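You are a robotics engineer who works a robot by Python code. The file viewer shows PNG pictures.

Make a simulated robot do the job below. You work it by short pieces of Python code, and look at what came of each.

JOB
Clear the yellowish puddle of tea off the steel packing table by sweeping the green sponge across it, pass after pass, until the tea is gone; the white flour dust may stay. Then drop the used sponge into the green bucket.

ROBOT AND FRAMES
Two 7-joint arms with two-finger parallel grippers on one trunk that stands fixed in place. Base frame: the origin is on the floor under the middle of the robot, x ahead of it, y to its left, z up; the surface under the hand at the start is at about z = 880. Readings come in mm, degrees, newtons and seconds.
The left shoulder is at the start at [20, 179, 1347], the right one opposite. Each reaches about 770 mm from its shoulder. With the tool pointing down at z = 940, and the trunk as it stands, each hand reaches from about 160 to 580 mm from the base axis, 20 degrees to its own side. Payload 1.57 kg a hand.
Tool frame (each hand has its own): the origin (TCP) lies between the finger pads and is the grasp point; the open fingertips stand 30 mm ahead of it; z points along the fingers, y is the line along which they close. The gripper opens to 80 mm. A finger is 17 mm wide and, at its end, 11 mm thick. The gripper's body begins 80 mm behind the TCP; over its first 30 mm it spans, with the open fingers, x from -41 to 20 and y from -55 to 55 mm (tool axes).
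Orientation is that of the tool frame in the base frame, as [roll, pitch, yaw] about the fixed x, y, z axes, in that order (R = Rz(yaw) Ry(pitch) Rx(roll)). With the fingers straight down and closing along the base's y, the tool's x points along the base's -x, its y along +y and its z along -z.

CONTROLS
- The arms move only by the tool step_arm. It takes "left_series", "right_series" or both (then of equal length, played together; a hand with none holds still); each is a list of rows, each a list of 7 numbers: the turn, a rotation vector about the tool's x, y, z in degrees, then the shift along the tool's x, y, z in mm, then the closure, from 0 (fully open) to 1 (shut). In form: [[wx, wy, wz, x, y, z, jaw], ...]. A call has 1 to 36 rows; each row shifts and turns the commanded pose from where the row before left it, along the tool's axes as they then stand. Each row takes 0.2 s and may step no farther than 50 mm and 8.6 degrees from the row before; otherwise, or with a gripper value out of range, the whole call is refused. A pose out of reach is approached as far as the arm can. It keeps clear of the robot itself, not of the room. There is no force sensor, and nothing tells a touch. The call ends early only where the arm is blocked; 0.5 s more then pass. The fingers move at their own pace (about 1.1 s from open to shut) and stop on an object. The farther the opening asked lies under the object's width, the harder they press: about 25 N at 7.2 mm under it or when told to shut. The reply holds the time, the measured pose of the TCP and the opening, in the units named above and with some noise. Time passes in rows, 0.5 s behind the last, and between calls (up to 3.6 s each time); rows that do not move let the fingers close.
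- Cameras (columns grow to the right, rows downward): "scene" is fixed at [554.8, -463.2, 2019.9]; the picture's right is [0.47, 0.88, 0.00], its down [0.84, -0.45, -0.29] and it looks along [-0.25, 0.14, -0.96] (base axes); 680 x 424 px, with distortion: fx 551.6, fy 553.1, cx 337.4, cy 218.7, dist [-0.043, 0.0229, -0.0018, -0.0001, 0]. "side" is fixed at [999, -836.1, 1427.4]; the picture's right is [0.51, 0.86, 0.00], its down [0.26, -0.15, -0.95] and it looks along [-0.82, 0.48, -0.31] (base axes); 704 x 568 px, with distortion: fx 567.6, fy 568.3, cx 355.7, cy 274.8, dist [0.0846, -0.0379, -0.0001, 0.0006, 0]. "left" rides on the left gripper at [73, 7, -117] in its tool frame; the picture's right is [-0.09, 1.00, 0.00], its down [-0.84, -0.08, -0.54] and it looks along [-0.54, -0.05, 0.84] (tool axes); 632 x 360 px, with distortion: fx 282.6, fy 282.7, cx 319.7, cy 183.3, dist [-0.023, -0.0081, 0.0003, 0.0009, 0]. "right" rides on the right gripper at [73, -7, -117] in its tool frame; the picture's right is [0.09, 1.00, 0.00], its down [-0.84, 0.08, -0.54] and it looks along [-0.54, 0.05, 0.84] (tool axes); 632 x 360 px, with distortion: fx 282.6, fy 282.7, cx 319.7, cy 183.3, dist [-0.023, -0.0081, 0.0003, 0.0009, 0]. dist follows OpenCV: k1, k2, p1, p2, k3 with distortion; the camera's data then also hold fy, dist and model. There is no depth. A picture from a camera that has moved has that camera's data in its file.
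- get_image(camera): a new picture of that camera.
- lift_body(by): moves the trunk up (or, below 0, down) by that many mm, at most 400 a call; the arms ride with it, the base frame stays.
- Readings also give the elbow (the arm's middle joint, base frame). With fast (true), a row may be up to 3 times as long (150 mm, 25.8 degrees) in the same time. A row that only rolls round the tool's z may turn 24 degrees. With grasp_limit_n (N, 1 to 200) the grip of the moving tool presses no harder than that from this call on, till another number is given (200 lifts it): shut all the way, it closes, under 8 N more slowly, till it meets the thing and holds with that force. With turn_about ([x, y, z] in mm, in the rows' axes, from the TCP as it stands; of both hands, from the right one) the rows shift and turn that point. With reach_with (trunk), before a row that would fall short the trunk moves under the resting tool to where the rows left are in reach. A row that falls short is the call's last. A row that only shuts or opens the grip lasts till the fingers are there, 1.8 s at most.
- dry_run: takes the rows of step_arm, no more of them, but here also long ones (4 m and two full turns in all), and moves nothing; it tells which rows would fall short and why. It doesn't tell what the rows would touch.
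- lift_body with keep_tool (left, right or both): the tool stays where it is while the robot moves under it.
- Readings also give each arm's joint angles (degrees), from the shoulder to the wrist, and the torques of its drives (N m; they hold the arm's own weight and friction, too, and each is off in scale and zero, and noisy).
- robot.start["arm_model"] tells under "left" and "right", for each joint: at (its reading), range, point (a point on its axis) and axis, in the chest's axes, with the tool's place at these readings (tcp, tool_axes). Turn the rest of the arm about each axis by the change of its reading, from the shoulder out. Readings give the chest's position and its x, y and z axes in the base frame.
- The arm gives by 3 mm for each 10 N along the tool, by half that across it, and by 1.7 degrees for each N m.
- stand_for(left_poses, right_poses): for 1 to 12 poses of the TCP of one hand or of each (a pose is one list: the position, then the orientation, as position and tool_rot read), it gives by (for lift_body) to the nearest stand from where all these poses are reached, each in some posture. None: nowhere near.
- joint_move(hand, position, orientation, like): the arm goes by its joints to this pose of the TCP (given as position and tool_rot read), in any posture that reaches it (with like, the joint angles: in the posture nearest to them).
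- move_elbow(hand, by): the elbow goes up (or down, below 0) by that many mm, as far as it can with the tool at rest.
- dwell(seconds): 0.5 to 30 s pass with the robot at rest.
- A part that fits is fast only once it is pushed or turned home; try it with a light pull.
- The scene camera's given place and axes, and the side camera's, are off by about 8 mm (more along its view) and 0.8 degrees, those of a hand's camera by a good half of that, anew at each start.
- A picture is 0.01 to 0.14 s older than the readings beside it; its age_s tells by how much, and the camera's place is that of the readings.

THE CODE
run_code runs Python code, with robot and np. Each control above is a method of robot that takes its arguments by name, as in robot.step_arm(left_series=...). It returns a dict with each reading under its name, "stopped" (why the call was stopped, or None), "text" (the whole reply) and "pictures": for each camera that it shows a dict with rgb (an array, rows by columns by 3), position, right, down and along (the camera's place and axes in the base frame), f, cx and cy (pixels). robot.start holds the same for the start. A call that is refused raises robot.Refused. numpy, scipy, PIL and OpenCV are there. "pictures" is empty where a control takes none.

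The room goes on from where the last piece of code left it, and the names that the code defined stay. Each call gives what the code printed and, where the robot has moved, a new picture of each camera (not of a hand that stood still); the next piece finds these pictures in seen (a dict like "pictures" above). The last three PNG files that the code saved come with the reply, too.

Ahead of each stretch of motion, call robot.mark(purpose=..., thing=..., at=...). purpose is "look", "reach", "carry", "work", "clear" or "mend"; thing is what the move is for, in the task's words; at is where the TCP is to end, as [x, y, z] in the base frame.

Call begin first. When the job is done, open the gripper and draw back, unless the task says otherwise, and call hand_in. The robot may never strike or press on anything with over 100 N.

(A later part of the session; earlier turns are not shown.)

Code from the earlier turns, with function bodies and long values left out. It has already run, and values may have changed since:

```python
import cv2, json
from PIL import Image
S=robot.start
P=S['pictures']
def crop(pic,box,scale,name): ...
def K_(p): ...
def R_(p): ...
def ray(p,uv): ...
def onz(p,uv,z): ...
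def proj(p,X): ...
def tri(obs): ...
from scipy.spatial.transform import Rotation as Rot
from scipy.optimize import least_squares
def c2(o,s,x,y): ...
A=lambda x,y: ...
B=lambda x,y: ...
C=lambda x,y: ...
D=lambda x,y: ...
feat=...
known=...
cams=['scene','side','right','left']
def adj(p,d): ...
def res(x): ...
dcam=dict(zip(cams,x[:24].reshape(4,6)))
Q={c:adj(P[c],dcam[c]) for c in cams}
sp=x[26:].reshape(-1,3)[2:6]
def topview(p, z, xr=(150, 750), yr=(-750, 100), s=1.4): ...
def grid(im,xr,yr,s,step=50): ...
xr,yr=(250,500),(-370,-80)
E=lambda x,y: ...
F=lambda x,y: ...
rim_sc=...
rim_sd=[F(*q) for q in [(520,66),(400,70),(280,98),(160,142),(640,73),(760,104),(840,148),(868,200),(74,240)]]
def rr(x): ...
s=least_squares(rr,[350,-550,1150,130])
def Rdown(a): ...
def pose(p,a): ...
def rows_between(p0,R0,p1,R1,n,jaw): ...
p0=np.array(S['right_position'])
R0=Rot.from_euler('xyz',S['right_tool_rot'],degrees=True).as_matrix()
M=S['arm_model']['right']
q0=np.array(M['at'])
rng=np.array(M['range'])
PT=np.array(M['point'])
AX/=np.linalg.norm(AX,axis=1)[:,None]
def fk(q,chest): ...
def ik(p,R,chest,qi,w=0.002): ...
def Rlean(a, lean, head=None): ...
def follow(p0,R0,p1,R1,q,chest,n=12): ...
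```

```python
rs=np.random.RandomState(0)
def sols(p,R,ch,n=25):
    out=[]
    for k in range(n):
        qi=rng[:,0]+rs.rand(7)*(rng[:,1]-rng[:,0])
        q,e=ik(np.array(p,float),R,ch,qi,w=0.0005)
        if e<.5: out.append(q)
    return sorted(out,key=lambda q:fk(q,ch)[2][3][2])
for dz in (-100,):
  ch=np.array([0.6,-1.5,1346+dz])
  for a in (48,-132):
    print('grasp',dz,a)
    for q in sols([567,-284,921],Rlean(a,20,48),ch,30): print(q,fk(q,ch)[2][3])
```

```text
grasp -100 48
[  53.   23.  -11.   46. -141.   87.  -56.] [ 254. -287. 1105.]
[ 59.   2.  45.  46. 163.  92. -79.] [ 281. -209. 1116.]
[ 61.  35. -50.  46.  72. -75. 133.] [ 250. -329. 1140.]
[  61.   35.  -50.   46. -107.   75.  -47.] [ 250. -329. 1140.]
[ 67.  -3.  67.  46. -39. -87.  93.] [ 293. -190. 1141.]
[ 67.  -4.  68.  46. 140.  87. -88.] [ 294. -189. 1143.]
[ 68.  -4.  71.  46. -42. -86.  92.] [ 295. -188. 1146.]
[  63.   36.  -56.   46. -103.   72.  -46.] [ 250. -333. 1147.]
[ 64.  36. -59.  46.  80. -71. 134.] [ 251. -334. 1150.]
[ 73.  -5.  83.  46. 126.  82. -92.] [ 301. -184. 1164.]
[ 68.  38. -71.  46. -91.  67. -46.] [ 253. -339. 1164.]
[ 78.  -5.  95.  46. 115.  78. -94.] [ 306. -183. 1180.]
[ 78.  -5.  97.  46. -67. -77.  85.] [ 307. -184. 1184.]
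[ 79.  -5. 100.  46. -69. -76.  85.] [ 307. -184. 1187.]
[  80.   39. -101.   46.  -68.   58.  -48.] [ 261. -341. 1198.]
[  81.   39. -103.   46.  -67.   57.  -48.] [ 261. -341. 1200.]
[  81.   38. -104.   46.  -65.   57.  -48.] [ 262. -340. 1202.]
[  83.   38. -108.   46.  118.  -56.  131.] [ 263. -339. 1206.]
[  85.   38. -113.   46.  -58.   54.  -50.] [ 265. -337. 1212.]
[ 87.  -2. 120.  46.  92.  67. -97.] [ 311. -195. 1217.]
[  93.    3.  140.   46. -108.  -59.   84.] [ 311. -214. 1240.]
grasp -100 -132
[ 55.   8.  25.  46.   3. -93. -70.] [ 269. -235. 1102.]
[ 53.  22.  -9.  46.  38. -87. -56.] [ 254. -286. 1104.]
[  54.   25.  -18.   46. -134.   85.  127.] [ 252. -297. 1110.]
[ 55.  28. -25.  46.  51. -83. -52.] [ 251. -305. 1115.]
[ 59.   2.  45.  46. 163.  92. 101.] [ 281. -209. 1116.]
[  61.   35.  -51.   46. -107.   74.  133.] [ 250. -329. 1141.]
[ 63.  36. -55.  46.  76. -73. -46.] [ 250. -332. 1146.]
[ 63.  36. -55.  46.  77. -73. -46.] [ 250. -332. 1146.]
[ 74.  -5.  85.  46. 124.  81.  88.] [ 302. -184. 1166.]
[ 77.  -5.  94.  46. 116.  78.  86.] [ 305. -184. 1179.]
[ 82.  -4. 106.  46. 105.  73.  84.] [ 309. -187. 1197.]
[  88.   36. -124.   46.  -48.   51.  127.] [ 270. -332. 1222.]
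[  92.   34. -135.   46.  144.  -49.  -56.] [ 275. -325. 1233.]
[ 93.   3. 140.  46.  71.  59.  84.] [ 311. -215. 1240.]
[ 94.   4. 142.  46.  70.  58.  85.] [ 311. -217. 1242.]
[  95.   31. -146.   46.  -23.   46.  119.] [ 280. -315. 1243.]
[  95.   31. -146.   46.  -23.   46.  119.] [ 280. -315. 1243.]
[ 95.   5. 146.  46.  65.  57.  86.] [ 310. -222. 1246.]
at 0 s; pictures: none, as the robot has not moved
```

```python
BC=np.array([303.,-536.])
def bclear(X):  # distance of point to bucket+handle (solid cone, generous)
    r=np.hypot(*(X[:2]-BC)); rad=np.interp(X[2],[882,1080,1100,1148],[105,135,158,158])
    return np.hypot(max(r-rad,0),max(X[2]-1148,0))
def armclear(q,ch):
    p,R,pts=fk(q,ch); seg=[(pts[1],pts[3]),(pts[3],pts[5]),(pts[5],p)]
    return [round(min(bclear(a+(b-a)*t) for t in np.linspace(0,1,15))) for a,b in seg]
dz=-70
ch0=np.array([0.6,-1.5,1346.]);ch=ch0+[0,0,dz]
Rg=Rlean(48,20)
for q3 in (-100,-125,-140):
    qg,e=ik(np.array([567,-284,921.]),Rg,ch,np.array([88,36,q3,40,-48,51,-50.]),w=.01); print('grasp',qg,round(e,2),fk(qg,ch)[2][3],armclear(qg,ch))
qpre,e=ik(np.array([562,-289,1065.]),Rg,ch0,np.array([90,40,-130,55,-45,60,-50.]),w=.01); print('pre',qpre,round(e,2),fk(qpre,ch0)[2][3])
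for t in np.linspace(0,1,11):
    q=q0+(qpre-q0)*t;p,R,pts=fk(q,ch0);print(round(t,1),p,R[:,2]*100,pts[3],armclear(q,ch0))
for pw in ([320,-243,918],[430,-243,918],[320,-170,918],[440,-170,918]):
    print('wipe',pw)
    for q in sols(pw,Rlean(0,20),ch,16):
        if q[4]<20 and q[5]>0 and q[2]<20: print('  ',q,fk(q,ch)[2][3],armclear(q,ch))
```

```text
grasp [  79.   35. -111.   40.  -57.   53.  -53.] 0.0 [ 269. -325. 1220.] [91, 66, 135]
grasp [  83.   33. -122.   40.  -46.   50.  -56.] 0.0 [ 273. -321. 1230.] [101, 72, 135]
grasp [  85.   32. -128.   40.  -40.   49.  -58.] 0.0 [ 276. -318. 1235.] [107, 75, 135]
pre [  97.   39. -128.   53.  -48.   53.  -49.] 0.0 [ 261. -348. 1356.]
0.0 [ 266. -302. 1335.] [   0.    0. -100.] [  42. -439. 1482.] [330, 355, 203]
0.1 [ 285. -325. 1312.] [  4.  24. -97.] [  30. -457. 1443.] [311, 320, 172]
0.2 [ 308. -340. 1279.] [  9.  43. -90.] [  30. -468. 1401.] [281, 277, 136]
0.3 [ 336. -343. 1239.] [ 13.  58. -80.] [  42. -472. 1362.] [241, 230, 99]
0.4 [ 367. -332. 1195.] [ 15.  68. -72.] [  66. -469. 1328.] [201, 186, 73]
0.5 [ 398. -309. 1150.] [ 15.  73. -67.] [  97. -460. 1303.] [167, 143, 61]
0.6 [ 427. -281. 1109.] [ 13.  74. -66.] [ 134. -445. 1290.] [146, 101, 58]
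0.7 [ 454. -257. 1075.] [ 10.  70. -71.] [ 172. -425. 1290.] [142, 80, 69]
0.8 [ 483. -247. 1050.] [ 10.  61. -79.] [ 208. -401. 1301.] [154, 90, 94]
0.9 [ 518. -257. 1043.] [ 14.  46. -88.] [ 238. -375. 1324.] [177, 119, 127]
1.0 [ 562. -289. 1065.] [ 23.  25. -94.] [ 261. -348. 1356.] [211, 162, 160]
wipe [320, -243, 918]
   [  12.   67.  -41.  131. -141.   74.   56.] [  69. -442. 1153.] [95, 79, 139]
wipe [430, -243, 918]
   [  50.   59.  -71.  107. -129.   67.   51.] [ 159. -416. 1172.] [38, 31, 140]
   [  80.   59. -110.  107. -124.   54.   63.] [ 190. -416. 1237.] [90, 55, 140]
wipe [320, -170, 918]
   [  27.   55.  -58.  132. -148.   85.   66.] [ 118. -407. 1118.] [67, 67, 211]
   [  39.   58.  -72.  132. -146.   81.   73.] [ 138. -415. 1146.] [47, 47, 211]
wipe [440, -170, 918]
   [  58.   48.  -81.  106. -132.   71.   62.] [ 206. -379. 1167.] [33, 33, 214]
   [  76.   48. -104.  106. -127.   62.   71.] [ 228. -378. 1216.] [70, 66, 214]
   [ 105.   32. -146.  106. -121.   37.   92.] [ 274. -321. 1319.] [181, 148, 214]
   [ 105.   32. -146.  106. -121.   37.   92.] [ 274. -321. 1319.] [181, 148, 214]
at 0 s; pictures: none, as the robot has not moved
```

```python
GP=[[x,y,z] for x in(-9,9) for y in(-55,55) for z in(30,-20,-80)]+[[x,y,z] for x in(-45,35) for y in(-60,60) for z in(-80,-110,-140)]+[[x,y,z] for x in(60,100) for y in(-35,25) for z in(-105,-150)]+[[45*np.cos(t),45*np.sin(t),z] for t in np.arange(0,6.28,.8) for z in(-160,-210,-250)]
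GP=np.array(GP,float)
def handclear(p,R): return min(bclear(X) for X in GP@R.T+p)
for pp in ([562,-289,1065],[562,-285,1120],[560,-283,1170]):
  for q3 in (-110,-140):
    qp,e=ik(np.array(pp,float),Rg,ch0,np.array([90,40,q3,55,-45,60,-50.]),w=.01)
    cl=[];ar=[];zs=[]
    for t in np.linspace(0,1,21):
        q=q0+(qp-q0)*t;p,R,pts=fk(q,ch0);cl.append(handclear(p,R));ar.append(min(armclear(q,ch0)[:2]));zs.append(p[2])
    print(pp,qp,round(e,1),'hand',round(min(cl)),'arm',min(ar),'zmin',round(min(zs)))
```

```text
[562, -289, 1065] [  93.   41. -118.   53.  -56.   56.  -47.] 0.0 hand 4 arm 90 zmin 1049
[562, -289, 1065] [  98.   38. -132.   53.  -43.   51.  -51.] 0.0 hand 6 arm 75 zmin 1041
[562, -285, 1120] [ 100.   43. -118.   57.  -58.   61.  -43.] 0.0 hand 21 arm 130 zmin 1099
[562, -285, 1120] [ 106.   39. -133.   57.  -45.   56.  -47.] 0.0 hand 21 arm 113 zmin 1088
[560, -283, 1170] [ 106.   43. -118.   59.  -58.   66.  -40.] 0.0 hand 45 arm 162 zmin 1140
[560, -283, 1170] [ 112.   40. -134.   59.  -45.   61.  -45.] 0.0 hand 39 arm 144 zmin 1129
at 0 s; pictures: none, as the robot has not moved
```

```python
for pp in ([555,-280,1220],[540,-260,1220],[550,-275,1250],[530,-240,1200]):
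  for q3 in (-110,-140):
    qp,e=ik(np.array(pp,float),Rg,ch0,np.array([100,40,q3,55,-45,60,-50.]),w=.01)
    cl=[];ar=[];zs=[];ld=[]
    for t in np.linspace(0,1,21):
        q=q0+(qp-q0)*t;p,R,pts=fk(q,ch0);cl.append(handclear(p,R));ar.append(min(armclear(q,ch0)[:2]));zs.append(p[2])
        ld.append(min(np.linalg.norm(X-np.array([401.6,-9.3,z])) for X in GP@R.T+p for z in (1374,1420,1480,1550)))
    print(pp,qp,round(e,1),'hand',round(min(cl)),'arm',min(ar),'zmin',round(min(zs)),'left',round(min(ld)))
print(Rot.from_matrix(Rg).as_euler('xyz',degrees=True))
```

```text
[555, -280, 1220] [ 113.   43. -120.   59.  -56.   71.  -39.] 0.0 hand 58 arm 171 zmin 1176 left 236
[555, -280, 1220] [ 119.   39. -135.   59.  -44.   66.  -43.] 0.0 hand 58 arm 168 zmin 1165 left 221
[540, -260, 1220] [ 115.   45. -121.   69.  -59.   68.  -33.] 0.0 hand 65 arm 177 zmin 1186 left 211
[540, -260, 1220] [ 123.   41. -137.   69.  -46.   62.  -38.] 0.0 hand 73 arm 175 zmin 1176 left 193
[550, -275, 1250] [ 116.   43. -119.   60.  -56.   74.  -37.] 0.0 hand 64 arm 175 zmin 1198 left 227
[550, -275, 1250] [ 123.   39. -135.   60.  -44.   69.  -42.] 0.0 hand 71 arm 173 zmin 1186 left 211
[530, -240, 1200] [ 115.   46. -122.   76.  -61.   64.  -28.] 0.0 hand 67 arm 178 zmin 1178 left 193
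[530, -240, 1200] [ 123.   41. -138.   76.  -48.   57.  -33.] 0.0 hand 76 arm 175 zmin 1168 left 172
[180. -20.  48.]
at 0 s; pictures: none, as the robot has not moved
```

```python
np.set_printoptions(precision=1)
robot.mark(purpose="reach",thing="green sponge",at=[567,-284,922])
r=robot.joint_move(hand="right",position=[540,-260,1220],orientation=[180,-20,48],like=[121,42,-133,69,-49,63,-37])
print(r['text'])
```

```text
t: 5.0
left_position: [401.7, -9.4, 1404.1]
left_tool_rot: [-180.0, 0.1, 179.9]
left_grip_width: 80.0
left_joint angles: [118.7, 8.5, -78.4, 65.2, -68.8, 114.9, -115.6]
left_joint torques: [12.67, 0.59, 2.72, -1.35, -0.24, 0.18, -0.04]
left_elbow: [272.6, 192.9, 1491.0]
right_position: [540.2, -261.0, 1219.2]
right_tool_rot: [-179.9, -20.1, 48.1]
right_grip_width: 80.2
right_joint angles: [119.2, 43.2, -129.2, 68.2, -52.0, 65.3, -35.6]
right_joint torques: [13.72, -3.09, 5.17, -2.37, 0.36, -0.36, -0.07]
right_elbow: [228.6, -361.5, 1443.3]
trunk travel left (down, up): [-400.0, 170.0]
chest position: [0.6, -1.8, 1346.3]
chest axes: [[1.0, 0.0, 0.0], [0.0, 1.0, 0.0002], [0.0, -0.0002, 1.0]]
at 5 s; pictures: scene, right, side
```

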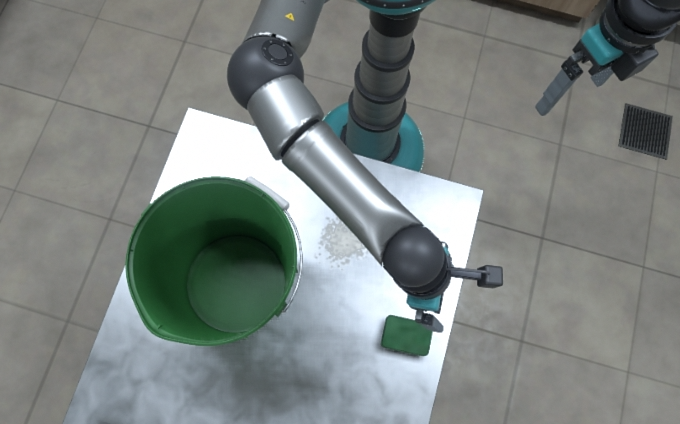

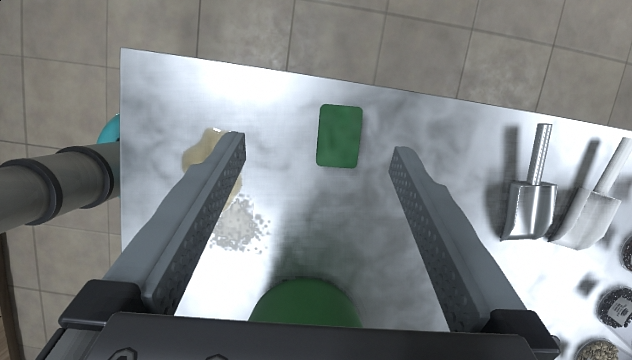

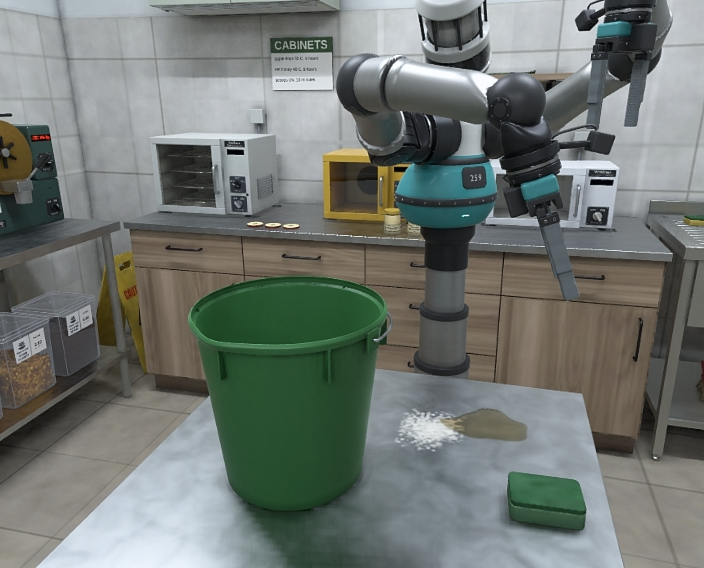

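```python
W1=seen['right']; r1=r
w=adj(W1,dcam['right'])
def overlay(pic,cam,box,s,polys,name):
    im=np.array(Image.fromarray(np.asarray(pic['rgb']).astype(np.uint8)).crop(box).resize((int((box[2]-box[0])*s),int((box[3]-box[1])*s)),Image.BICUBIC))
    for pl in polys:
        uv=(proj(cam,pl)+.5-np.array(box[:2]))*s
        cv2.polylines(im,[uv.round().astype(np.int32)],True,(255,0,0),1)
    Image.fromarray(im).save(name)
overlay(W1,w,(290,85,390,185),9,[sp],'a.png')
print(onz(w,(121,47.5),882.8))
```

```text
[387.1  27.1 882.8]
at 5 s; pictures: a.png
```

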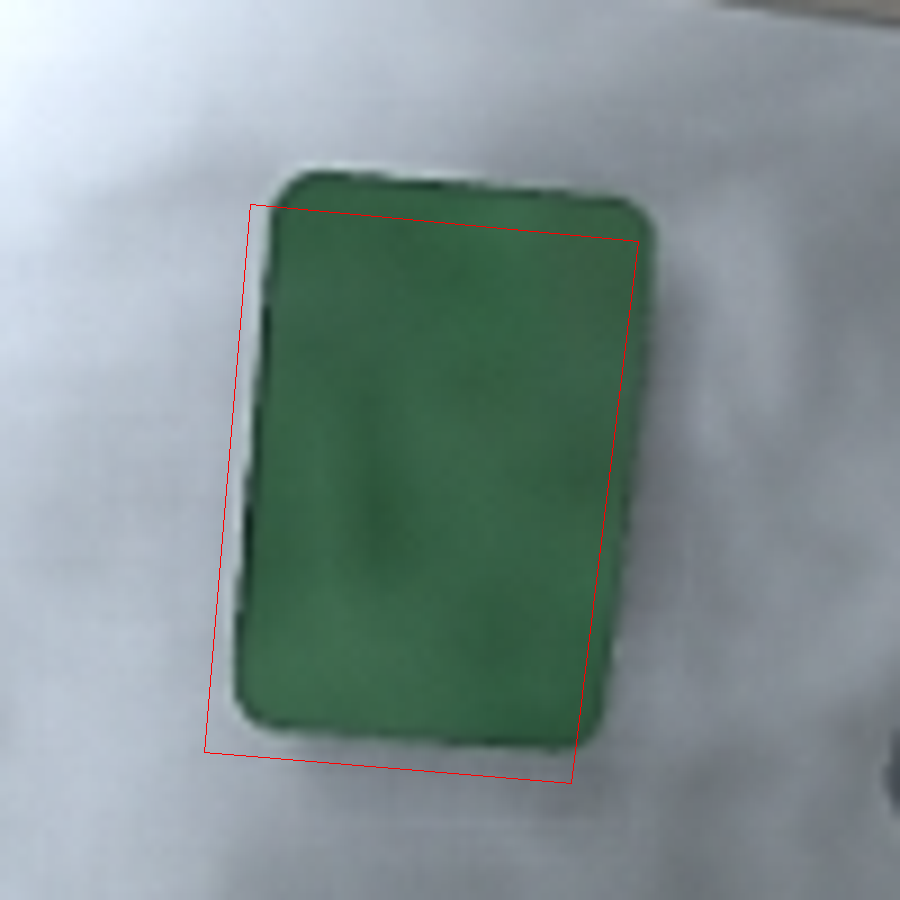

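```python
G=lambda x,y:c2((290,85),9,x,y)
views={c:(c,P[c]) for c in cams}; views['w1']=('right',W1)
feat['corner'][0]['w1']=(121,47.5)
for n,q in zip(['s1','s2','s3','s4'],[(232,728),(277,167),(660,201),(600,754)]): feat[n][0]['w1']=G(*q)
def bundle():
    global dcam,Q,sp,zt,Xs
    names=list(feat); vs=[v for v in views if views[v][0] in('right','left')]
    X0=np.array([tri([(views[c][1],uv) for c,uv in feat[n][0].items()])[0] for n in names])
    nv=len(vs)
    def res(x):
        d=x[:24].reshape(4,6); zt,zs=x[24:26]; e=x[26:26+6*nv].reshape(-1,6); X=x[26+6*nv:].reshape(-1,3); r=[]
        Q={v:adj(p,d[cams.index(c)]+(e[vs.index(v)] if v in vs else 0)) for v,(c,p) in views.items()}
        for i,c in enumerate(cams):
            k=1 if i<2 else .55
            r+=list(d[i,:3]/(np.array([5,5,9])*k))+list(d[i,3:]/(.55*k))
        r+=list((e/np.array([.5,.5,.5,.08,.08,.08])).ravel())
        for n,Xi in zip(names,X):
            for c,uv in feat[n][0].items(): r+=list((proj(Q[c],Xi)[0]-uv)/.6)
            r.append((Xi[2]-(zt if feat[n][1]=='t' else zs))/.5)
        for c,uv,Xk in known: r+=list((proj(Q[c],Xk)[0]-uv)/1.2)
        r.append((zt-880)/8)
        return np.array(r)
    sol=least_squares(res,np.r_[np.zeros(24),880,910,np.zeros(6*nv),X0.ravel()]); x=sol.x
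    dcam=dict(zip(cams,x[:24].reshape(4,6))); Q={c:adj(P[c],dcam[c]) for c in cams}
    Xs=dict(zip(names,x[26+6*nv:].reshape(-1,3))); sp=np.array([Xs[n] for n in['s1','s2','s3','s4']]); zt=x[24]
    cov=np.linalg.inv(sol.jac.T@sol.jac)
    print({k:v.round(2).tolist() for k,v in dcam.items()}); print('zt,zs',x[24:26],'sd',np.sqrt(np.diag(cov))[24:26],'cost',sol.cost,'maxres',np.abs(sol.fun).max())
    print('sponge',sp.mean(0),[(float(np.linalg.norm(sp[i]-sp[(i+1)%4]).round(1)),float(np.degrees(np.arctan2(*(sp[(i+1)%4]-sp[i])[1::-1])).round(1))) for i in range(4)])
    print({k:v for k,v in Xs.items() if k[0]!='s'})
bundle()
def cur(r): return np.array(r['right_position'],float),Rot.from_euler('xyz',r['right_tool_rot'],degrees=True).as_matrix()
for dz in(-60,-70,-80):
    ch=ch0+[0,0,dz]; qg,e=ik(np.array([564,-290,920.]),Rg,ch,np.array([88,36,-125,40,-48,51,-50.]),w=.01); print(dz,qg,e,fk(qg,ch)[2][3],armclear(qg,ch))
```

```text
{'scene': [1.03, -2.51, -5.45, 1.01, -1.36, -0.36], 'side': [3.19, 2.42, -12.69, -0.34, 0.06, -0.34], 'right': [0.37, 1.72, 3.31, 0.01, 0.14, 0.06], 'left': [-1.0, -0.17, -2.74, -0.01, 0.18, -0.07]}
zt,zs [883.  912.8] sd [2.5 2.4] cost 21.84273295314344 maxres 2.4702917053413653
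sponge [ 570.3 -284.3  912.8] [(93.8, 48.4), (65.2, -41.8), (93.6, -131.8), (64.9, 138.3)]
{'corner': array([384.3,  26. , 882.9]), 'tip': array([ 321.3, -264.6,  882.9]), 'fl2': array([ 388.5, -333. ,  883.2])}
-60 [  81.    33.2 -121.4   38.   -45.3   50.1  -58.3] 0.0012853538388408689 [ 272.  -320.  1231.4] [103, 70, 129]
-70 [  82.9   34.3 -122.1   40.6  -46.    50.1  -56.8] 0.0007263214855696972 [ 270.9 -325.  1229.8] [99, 67, 129]
-80 [  84.7   35.3 -122.7   42.8  -46.6   50.3  -55.5] 0.0003442962881654433 [ 269.7 -329.4 1227.8] [95, 64, 129]
at 5 s; pictures: none, as the robot has not moved
```

```python
def path_rows(p,R,wps):
    # wps: list of (pos,R,jaw) one per row
    rows=[]
    for p1,R1,j in wps:
        p1=np.array(p1,float)
        rows.append([float(v) for v in (*np.degrees(Rot.from_matrix(R.T@R1).as_rotvec()),*(R.T@(p1-p)),j)]); p,R=p1,R1
    return rows
def ease(n): 
    t=np.arange(1,n+1)/n; return .5*t+.5*(3*t*t-2*t**3)
def slerp(R0,R1,t): return R0@Rot.from_rotvec(Rot.from_matrix(R0.T@R1).as_rotvec()*t).as_matrix()
def show(r):
    for k in ('stopped','t','right_position','right_tool_rot','right_grip_width','right_joint angles','right_joint torques','right_elbow','chest position'): print(k,r[k])
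r=robot.lift_body(by=-60); show(r)
p,R=cur(r); Rg=Rlean(48.2,20)
tgt=np.array([565.7,-289.4,975.])
wps=[]
for t in ease(7):
    txy=1-(1-t)**1.6
    wps.append(([*(p[:2]+(tgt[:2]-p[:2])*txy),p[2]+(tgt[2]-p[2])*t],slerp(R,Rg,t),0))
rows=path_rows(p,R,wps)
d=robot.dry_run(right_series=rows+path_rows(tgt,Rg,[(tgt-[0,0,26],Rg,0),(tgt-[0,0,54],Rg,0)])); print(d['text'])
if 'fall short' not in d['text'] or 'none' in d['text'].lower():
    r=robot.step_arm(right_series=rows); show(r)
```

```text
stopped None
t 6.3
right_position [540.3, -261.4, 1159.5]
right_tool_rot [180.0, -20.1, 48.2]
right_grip_width 80.2
right_joint angles [119.7, 42.9, -130.2, 68.0, -51.1, 65.0, -36.1]
right_joint torques [13.8, -2.81, 5.14, -2.1, 0.34, -0.33, -0.07]
right_elbow [230.1, -359.1, 1381.8]
chest position [-0.3, -0.4, 1287.3]
every row is in reach
stopped None
t 8.2
right_position [564.9, -287.9, 974.4]
right_tool_rot [-179.9, -20.1, 48.2]
right_grip_width 80.2
right_joint angles [88.2, 38.3, -118.4, 47.7, -53.4, 53.8, -50.8]
right_joint torques [16.27, 1.1, 3.76, -1.36, 0.31, -0.27, -0.02]
right_elbow [264.3, -338.8, 1266.0]
chest position [-0.1, -0.5, 1287.4]
at 8 s; pictures: scene, right, left, side
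```

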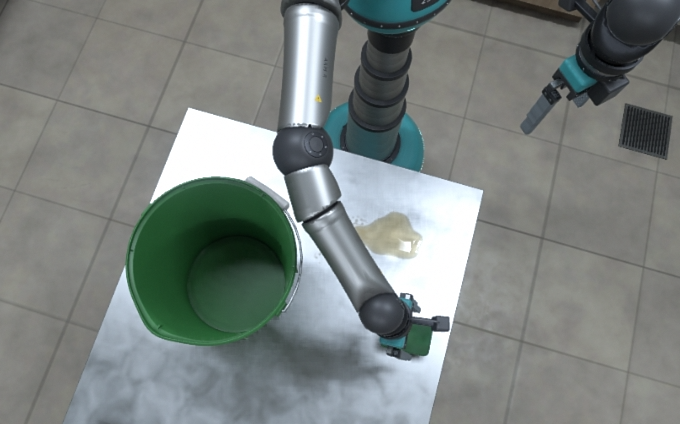

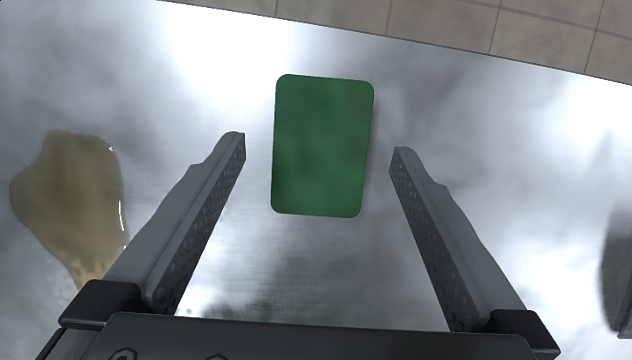

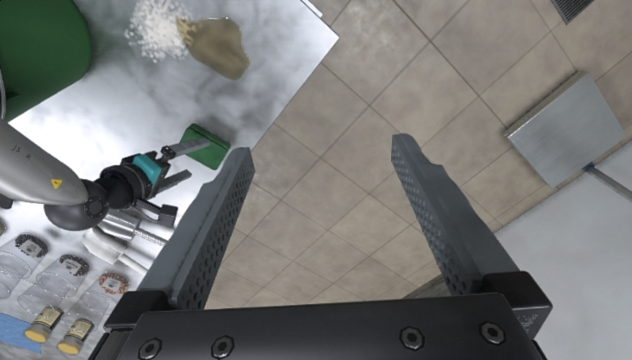

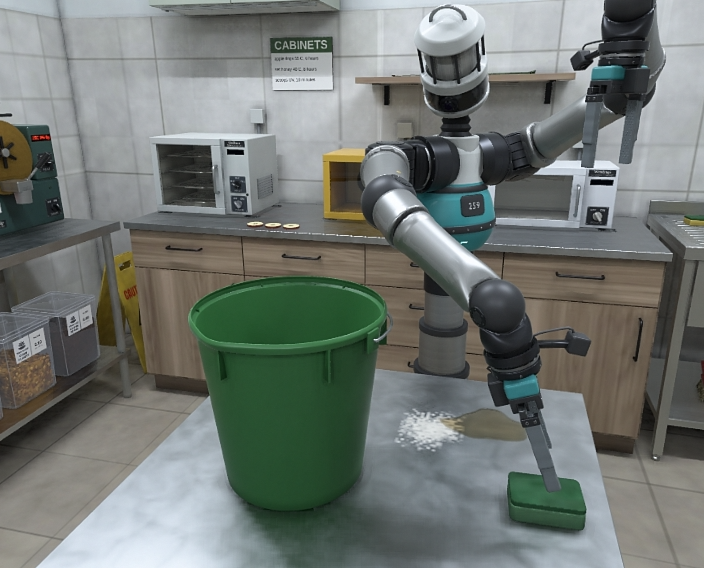

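```python
W2=seen['right']; r2=r
w=adj(W2,dcam['right'])
overlay(W2,w,(220,55,430,235),5,[sp],'a.png')
p,R=cur(r)
for s_ in(-1,1):
    print(proj(w,[p+R@np.array([x,s_*40.1,30]) for x in(-8.5,8.5)]))
crop(seen['side'],(490,380,610,540),6,'b.png')
print(proj(Q['side'],[p+R@np.array([0,s_*45.5,30]) for s_ in(-1,1)]))
```

```text
[[249.5 155.7]
 [248.3 128.1]]
[[385.7 167.2]
 [392.3 140.9]]
[[546.2 448.5]
 [555.1 490.7]]
at 8 s; pictures: a.png, b.png
```

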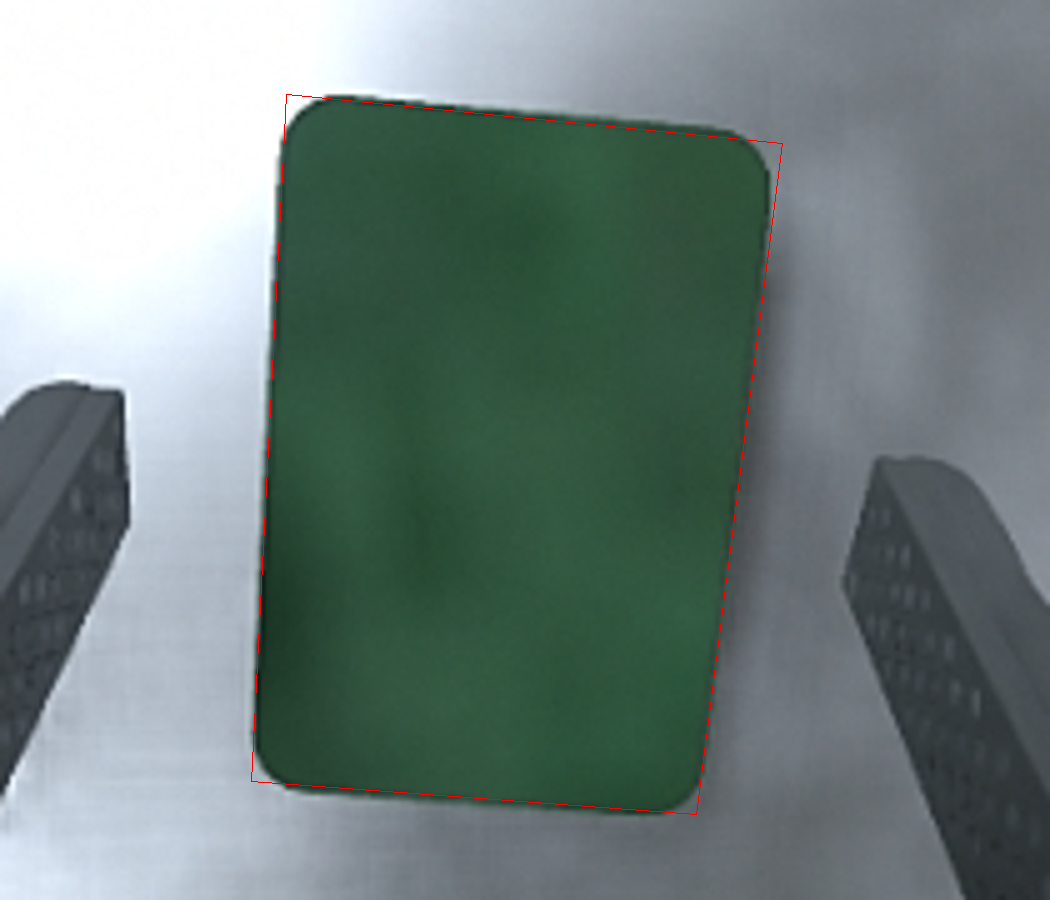

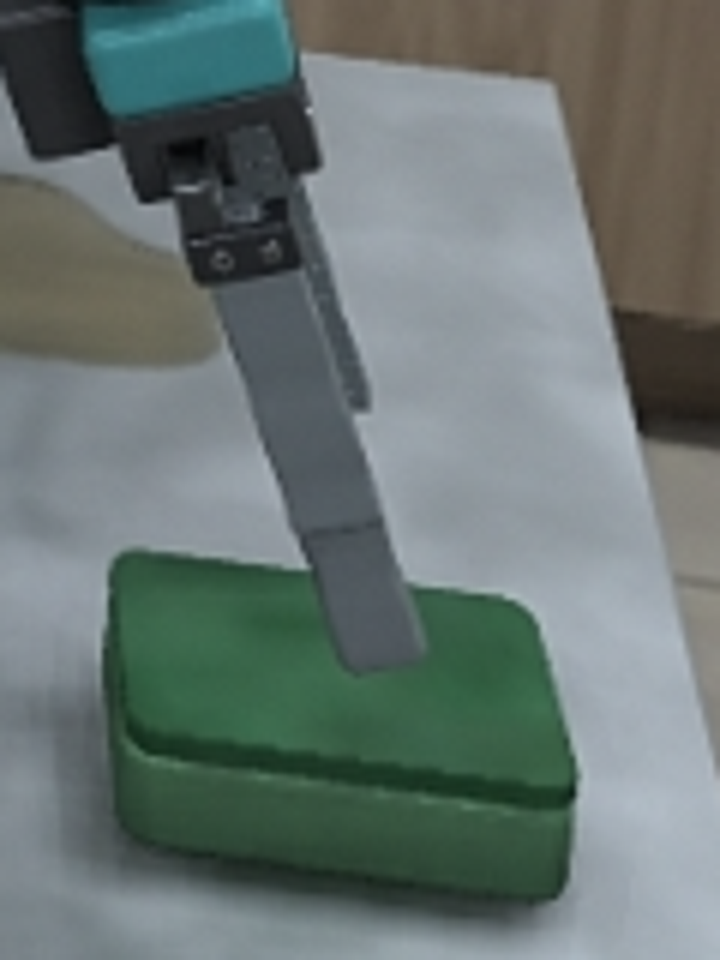

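```python
p,R=cur(r)
tgt=np.array([565.7,-289.2,922.5])
J=0.33
wps=[(p+(tgt-p)*t,R,0) for t in (0.35,0.7,0.92,1.0)]+[(tgt,R,J)]
r=robot.step_arm(right_series=path_rows(p,R,wps)); show(r); rg=r
```

```text
stopped None
t 10.1
right_position [564.5, -289.6, 922.8]
right_tool_rot [-179.9, -20.1, 48.2]
right_grip_width 54.1
right_joint angles [79.2, 33.6, -114.9, 36.6, -50.8, 52.4, -57.8]
right_joint torques [15.75, 1.91, 3.27, -1.34, 0.34, -0.2, 0.01]
right_elbow [270.2, -317.7, 1225.6]
chest position [-0.1, -0.5, 1287.4]
at 10 s; pictures: scene, right, side
```

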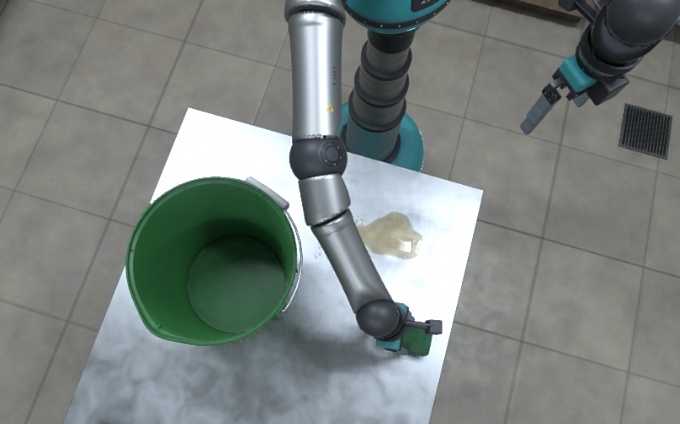

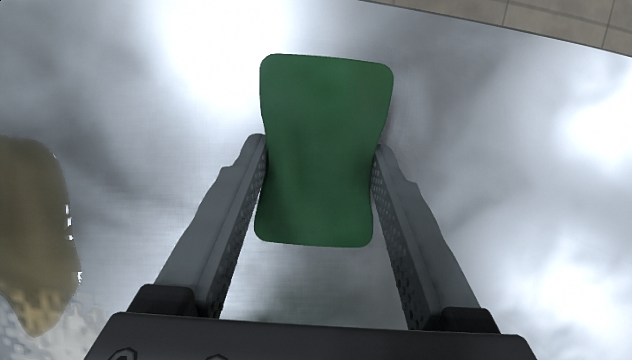

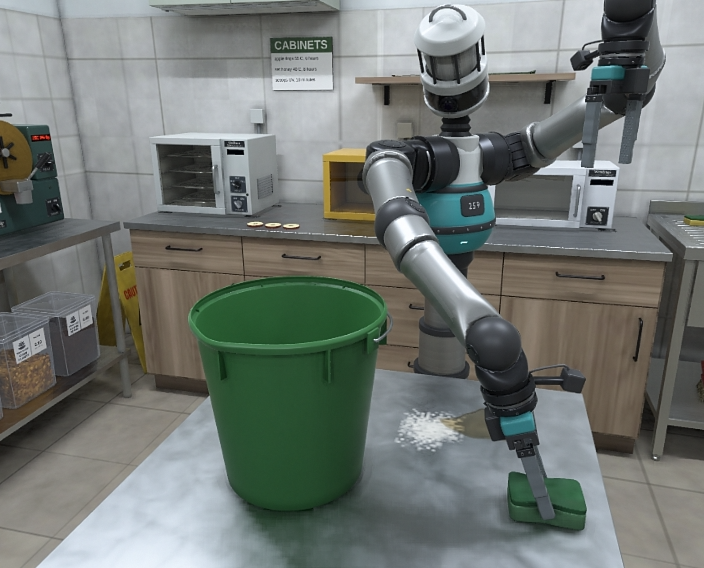

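```python
crop(seen['side'],(490,430,610,550),8,'a.png')
crop(seen['right'],(210,35,440,265),4,'b.png')
l=robot.get_image(camera='left'); crop(l['pictures']['left'],(140,90,260,190),8,'c.png')
```

```text
at 10 s; pictures: a.png, b.png, c.png
```

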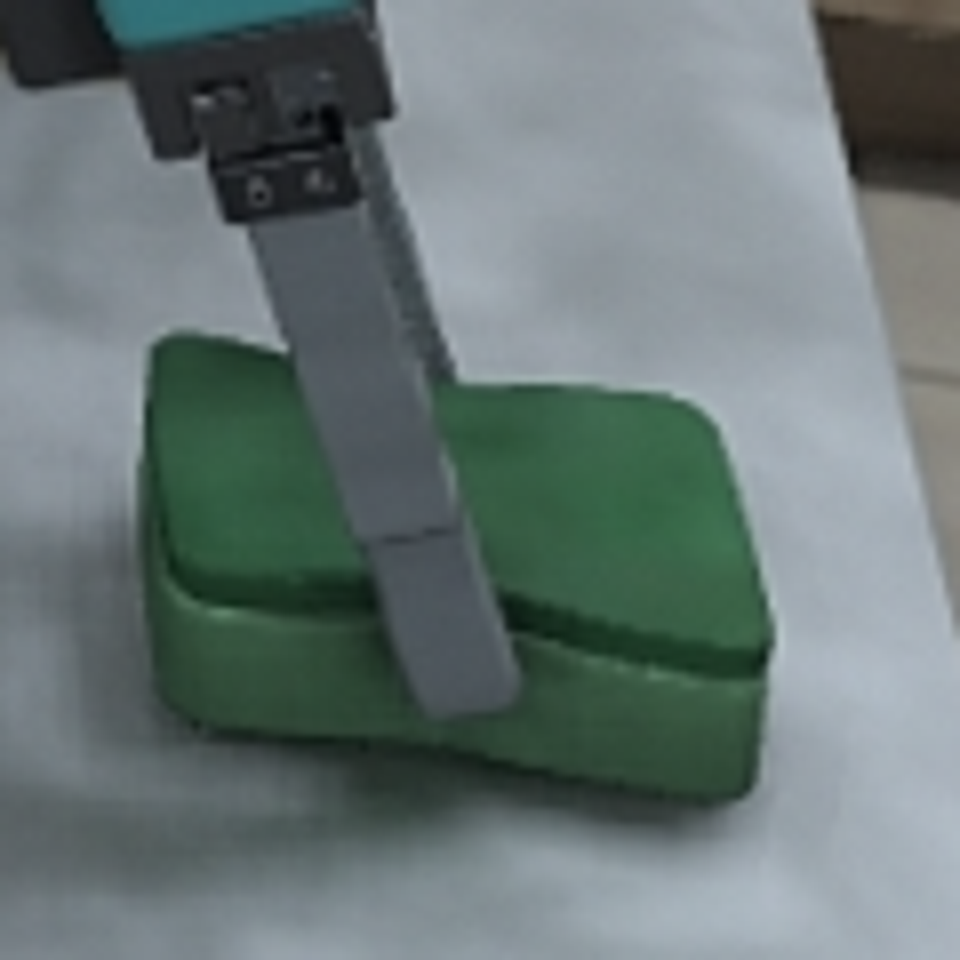

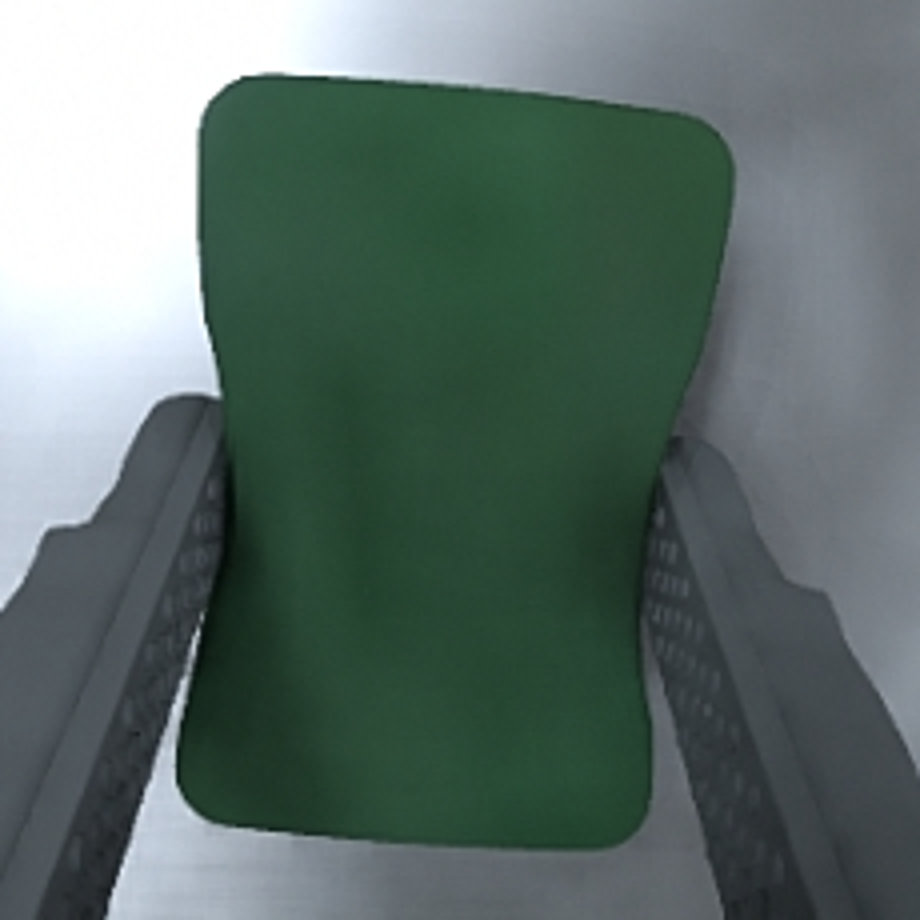

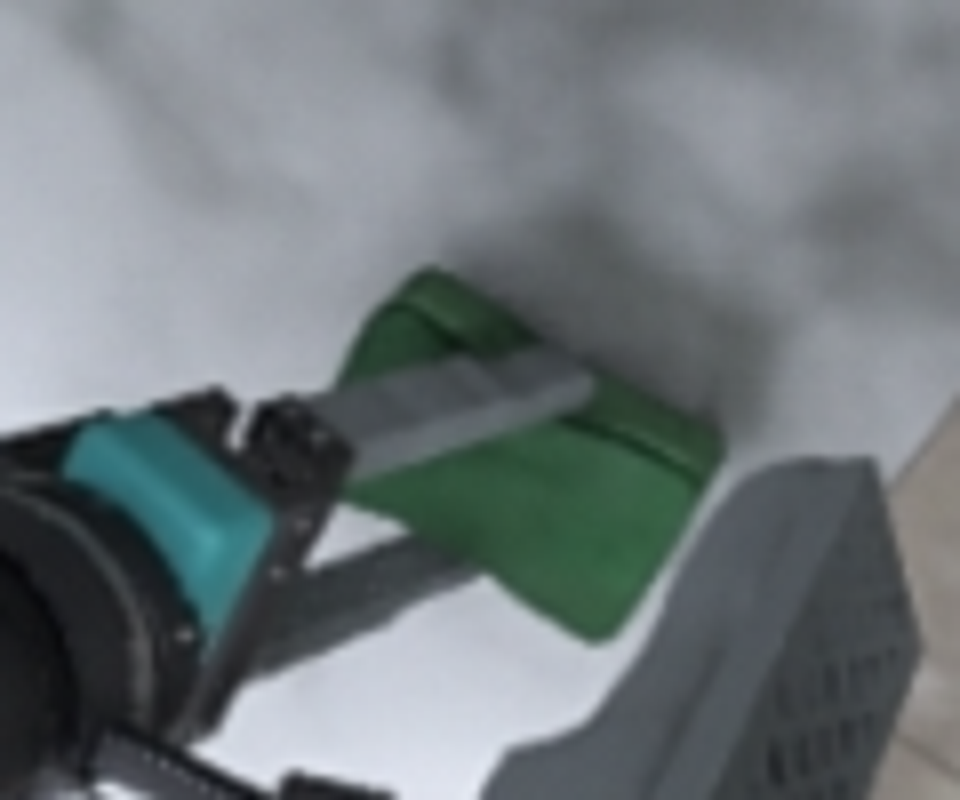

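```python
J=0.47
r=robot.step_arm(right_series=[[0,0,0,0,0,0,J]]); show(r); rg=r
print('asked',80*(1-J))
robot.mark(purpose="carry",thing="green sponge",at=[470,-240,925])
r=robot.lift_body(by=70); show(r)
```

```text
stopped None
t 10.6
right_position [564.8, -289.8, 922.8]
right_tool_rot [180.0, -20.2, 48.2]
right_grip_width 42.8
right_joint angles [79.1, 33.6, -114.8, 36.4, -50.8, 52.4, -57.9]
right_joint torques [14.43, 1.77, 3.17, -1.43, 0.32, -0.13, -0.06]
right_elbow [270.2, -317.7, 1225.6]
chest position [-0.3, -0.4, 1287.4]
asked 42.400000000000006
stopped None
t 12.0
right_position [566.1, -289.5, 993.1]
right_tool_rot [179.9, -19.7, 48.2]
right_grip_width 44.3
right_joint angles [79.8, 33.4, -116.1, 37.0, -50.5, 52.2, -57.2]
right_joint torques [16.21, 1.91, 3.1, -1.24, 0.35, -0.12, -0.03]
right_elbow [270.4, -318.2, 1295.8]
chest position [0.5, -0.3, 1355.7]
at 12 s; pictures: scene, right, left, side
```

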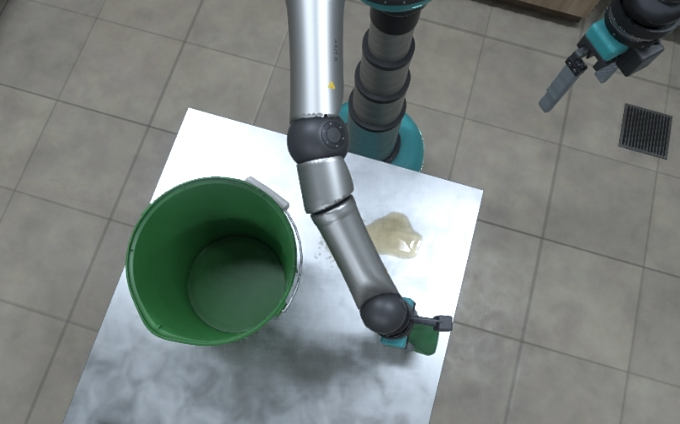

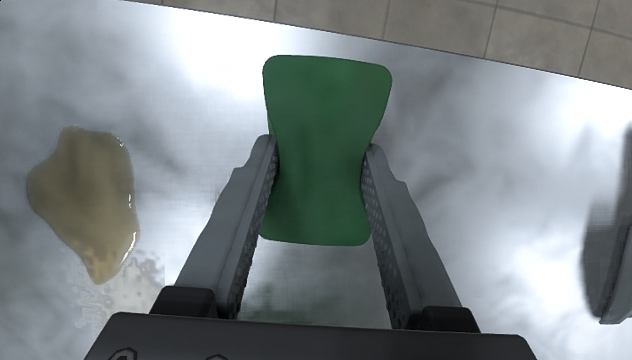

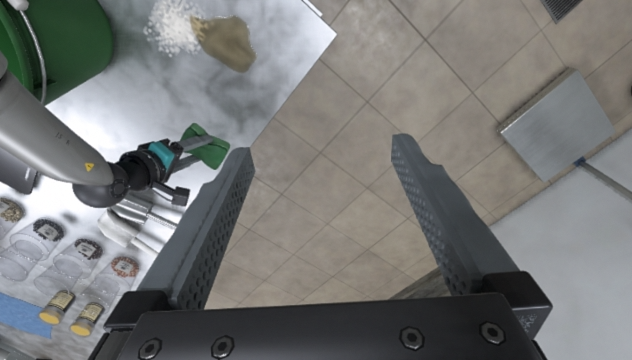

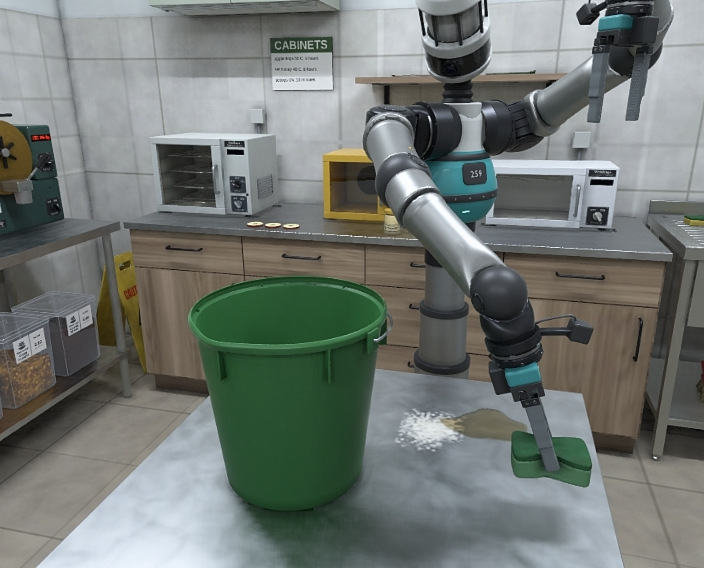

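```python
p,R=cur(r); ch=np.array(r['chest position']); q=np.array(r['right_joint angles'])
Rw=Rlean(0,20)
def seg(p0,p1,n,R0=None,R1=None,j=None,eased=True):
    R0=Rw if R0 is None else R0; R1=R0 if R1 is None else R1; j=J if j is None else j
    ts=ease(n) if eased else np.arange(1,n+1)/n
    return [(np.array(p0,float)+(np.array(p1,float)-np.array(p0,float))*t,slerp(R0,R1,t),j) for t in ts]
wps=seg(p,[470,-243,935],8,R,Rw)+seg([470,-243,935],[470,-243,919],2)
pts=[[470,-243,919],[315,-243,919],[315,-208,919],[470,-208,919],[470,-173,919],[315,-173,919]]
for a,b in zip(pts[:-1],pts[1:]): wps+=seg(a,b,6 if abs(a[0]-b[0])>50 else 2)
for pw,R1,_ in wps:
    q,e=ik(pw,R1,ch,q,w=.01); print(pw,q.round(0),round(e,1),fk(q,ch)[2][3].round(0),armclear(q,ch),round(handclear(pw,R1)))
print(robot.dry_run(right_series=path_rows(p,R,wps))['text'])
crop(seen['side'],(490,400,610,520),8,'a.png')
```

```text
[ 558.  -285.6  988.2] [  82.   36. -119.   46.  -53.   47.  -48.] 0.0 [ 265. -332. 1306.] [166, 111, 134] 89
[ 546.6 -280.1  981.3] [  85.   39. -124.   55.  -56.   40.  -36.] 0.0 [ 259. -344. 1317.] [173, 108, 129] 86
[ 532.9 -273.4  973. ] [  88.   40. -131.   64.  -61.   33.  -21.] 0.0 [ 257. -350. 1329.] [184, 106, 126] 85
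[ 518.  -266.2  964. ] [  92.   39. -141.   71.  -66.   25.   -2.] 0.0 [ 260. -347. 1344.] [199, 109, 126] 82
[ 503.2 -259.1  955.1] [  95.   37. -146.   78.  -80.   21.   22.] 0.0 [ 264. -342. 1352.] [208, 113, 131] 84
[ 489.5 -252.4  946.8] [  94.   37. -146.   82.  -98.   22.   47.] 0.0 [ 263. -343. 1351.] [206, 115, 137] 91
[ 478.1 -246.9  939.9] [  93.   38. -143.   86. -110.   26.   63.] 0.0 [ 261. -346. 1344.] [199, 116, 144] 101
[ 470. -243.  935.] [  91.   39. -141.   88. -117.   29.   72.] 0.0 [ 259. -348. 1338.] [194, 117, 150] 105
[ 470. -243.  927.] [  90.   38. -141.   86. -117.   28.   73.] 0.0 [ 260. -346. 1333.] [188, 114, 150] 104
[ 470. -243.  919.] [  88.   38. -141.   85. -118.   28.   73.] 0.0 [ 261. -343. 1327.] [183, 111, 150] 103
[ 451.3 -243.   919. ] [  88.   41. -140.   90. -125.   30.   78.] 0.0 [ 252. -356. 1326.] [181, 105, 145] 98
[ 424.1 -243.   919. ] [  87.   45. -139.   97. -133.   34.   83.] 0.0 [ 238. -372. 1324.] [177, 98, 139] 93
[ 392.5 -243.   919. ] [  86.   50. -138.  104. -140.   38.   88.] 0.0 [ 222. -389. 1321.] [173, 93, 136] 90
[ 360.9 -243.   919. ] [  85.   54. -137.  111. -147.   41.   92.] 0.0 [ 205. -403. 1317.] [169, 90, 135] 90
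[ 333.7 -243.   919. ] [  83.   57. -137.  116. -153.   44.   95.] 0.0 [ 191. -413. 1314.] [166, 90, 137] 94
[ 315. -243.  919.] [  82.   59. -138.  119. -156.   46.   96.] 0.0 [ 181. -420. 1311.] [163, 92, 140] 97
[ 315.  -225.5  919. ] [  80.   56. -136.  120. -156.   49.   99.] 0.0 [ 192. -411. 1306.] [158, 99, 157] 114
[ 315. -208.  919.] [  79.   53. -135.  120. -156.   52.  101.] 0.0 [ 203. -401. 1301.] [153, 105, 175] 132
[ 333.7 -208.   919. ] [  81.   52. -135.  117. -153.   49.   99.] 0.0 [ 211. -396. 1304.] [156, 106, 172] 128
[ 360.9 -208.   919. ] [  82.   49. -134.  112. -147.   46.   96.] 0.0 [ 222. -386. 1308.] [161, 107, 170] 125
[ 392.5 -208.   919. ] [  84.   46. -134.  105. -141.   42.   92.] 0.0 [ 235. -373. 1312.] [165, 111, 171] 125
[ 424.1 -208.   919. ] [  85.   42. -134.   98. -134.   39.   86.] 0.0 [ 248. -359. 1315.] [169, 116, 174] 127
[ 451.3 -208.   919. ] [  85.   38. -134.   91. -127.   35.   81.] 0.0 [ 259. -345. 1316.] [172, 123, 179] 132
[ 470. -208.  919.] [  85.   36. -134.   86. -121.   34.   76.] 0.0 [ 265. -334. 1315.] [173, 128, 184] 136
[ 470.  -190.5  919. ] [  85.   34. -134.   86. -122.   35.   78.] 0.0 [ 270. -325. 1313.] [174, 137, 200] 153
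[ 470. -173.  919.] [  84.   32. -133.   86. -122.   37.   80.] 0.0 [ 276. -316. 1310.] [175, 147, 217] 170
[ 451.3 -173.   919. ] [  84.   34. -132.   92. -128.   39.   85.] 0.0 [ 270. -326. 1310.] [171, 142, 213] 166
[ 424.1 -173.   919. ] [  83.   37. -132.   98. -134.   42.   90.] 0.0 [ 261. -339. 1309.] [166, 135, 208] 162
[ 392.5 -173.   919. ] [  82.   41. -132.  106. -141.   46.   95.] 0.0 [ 251. -353. 1305.] [161, 128, 206] 160
[ 360.9 -173.   919. ] [  81.   44. -132.  112. -147.   50.  100.] 0.0 [ 240. -365. 1300.] [154, 122, 205] 160
[ 333.7 -173.   919. ] [  79.   46. -132.  117. -152.   54.  103.] 0.0 [ 231. -373. 1295.] [149, 118, 207] 163
[ 315. -173.  919.] [  78.   47. -133.  121. -155.   56.  105.] 0.0 [ 225. -378. 1291.] [144, 116, 209] 166
every row is in reach
at 12 s; pictures: scene, side, a.png
```

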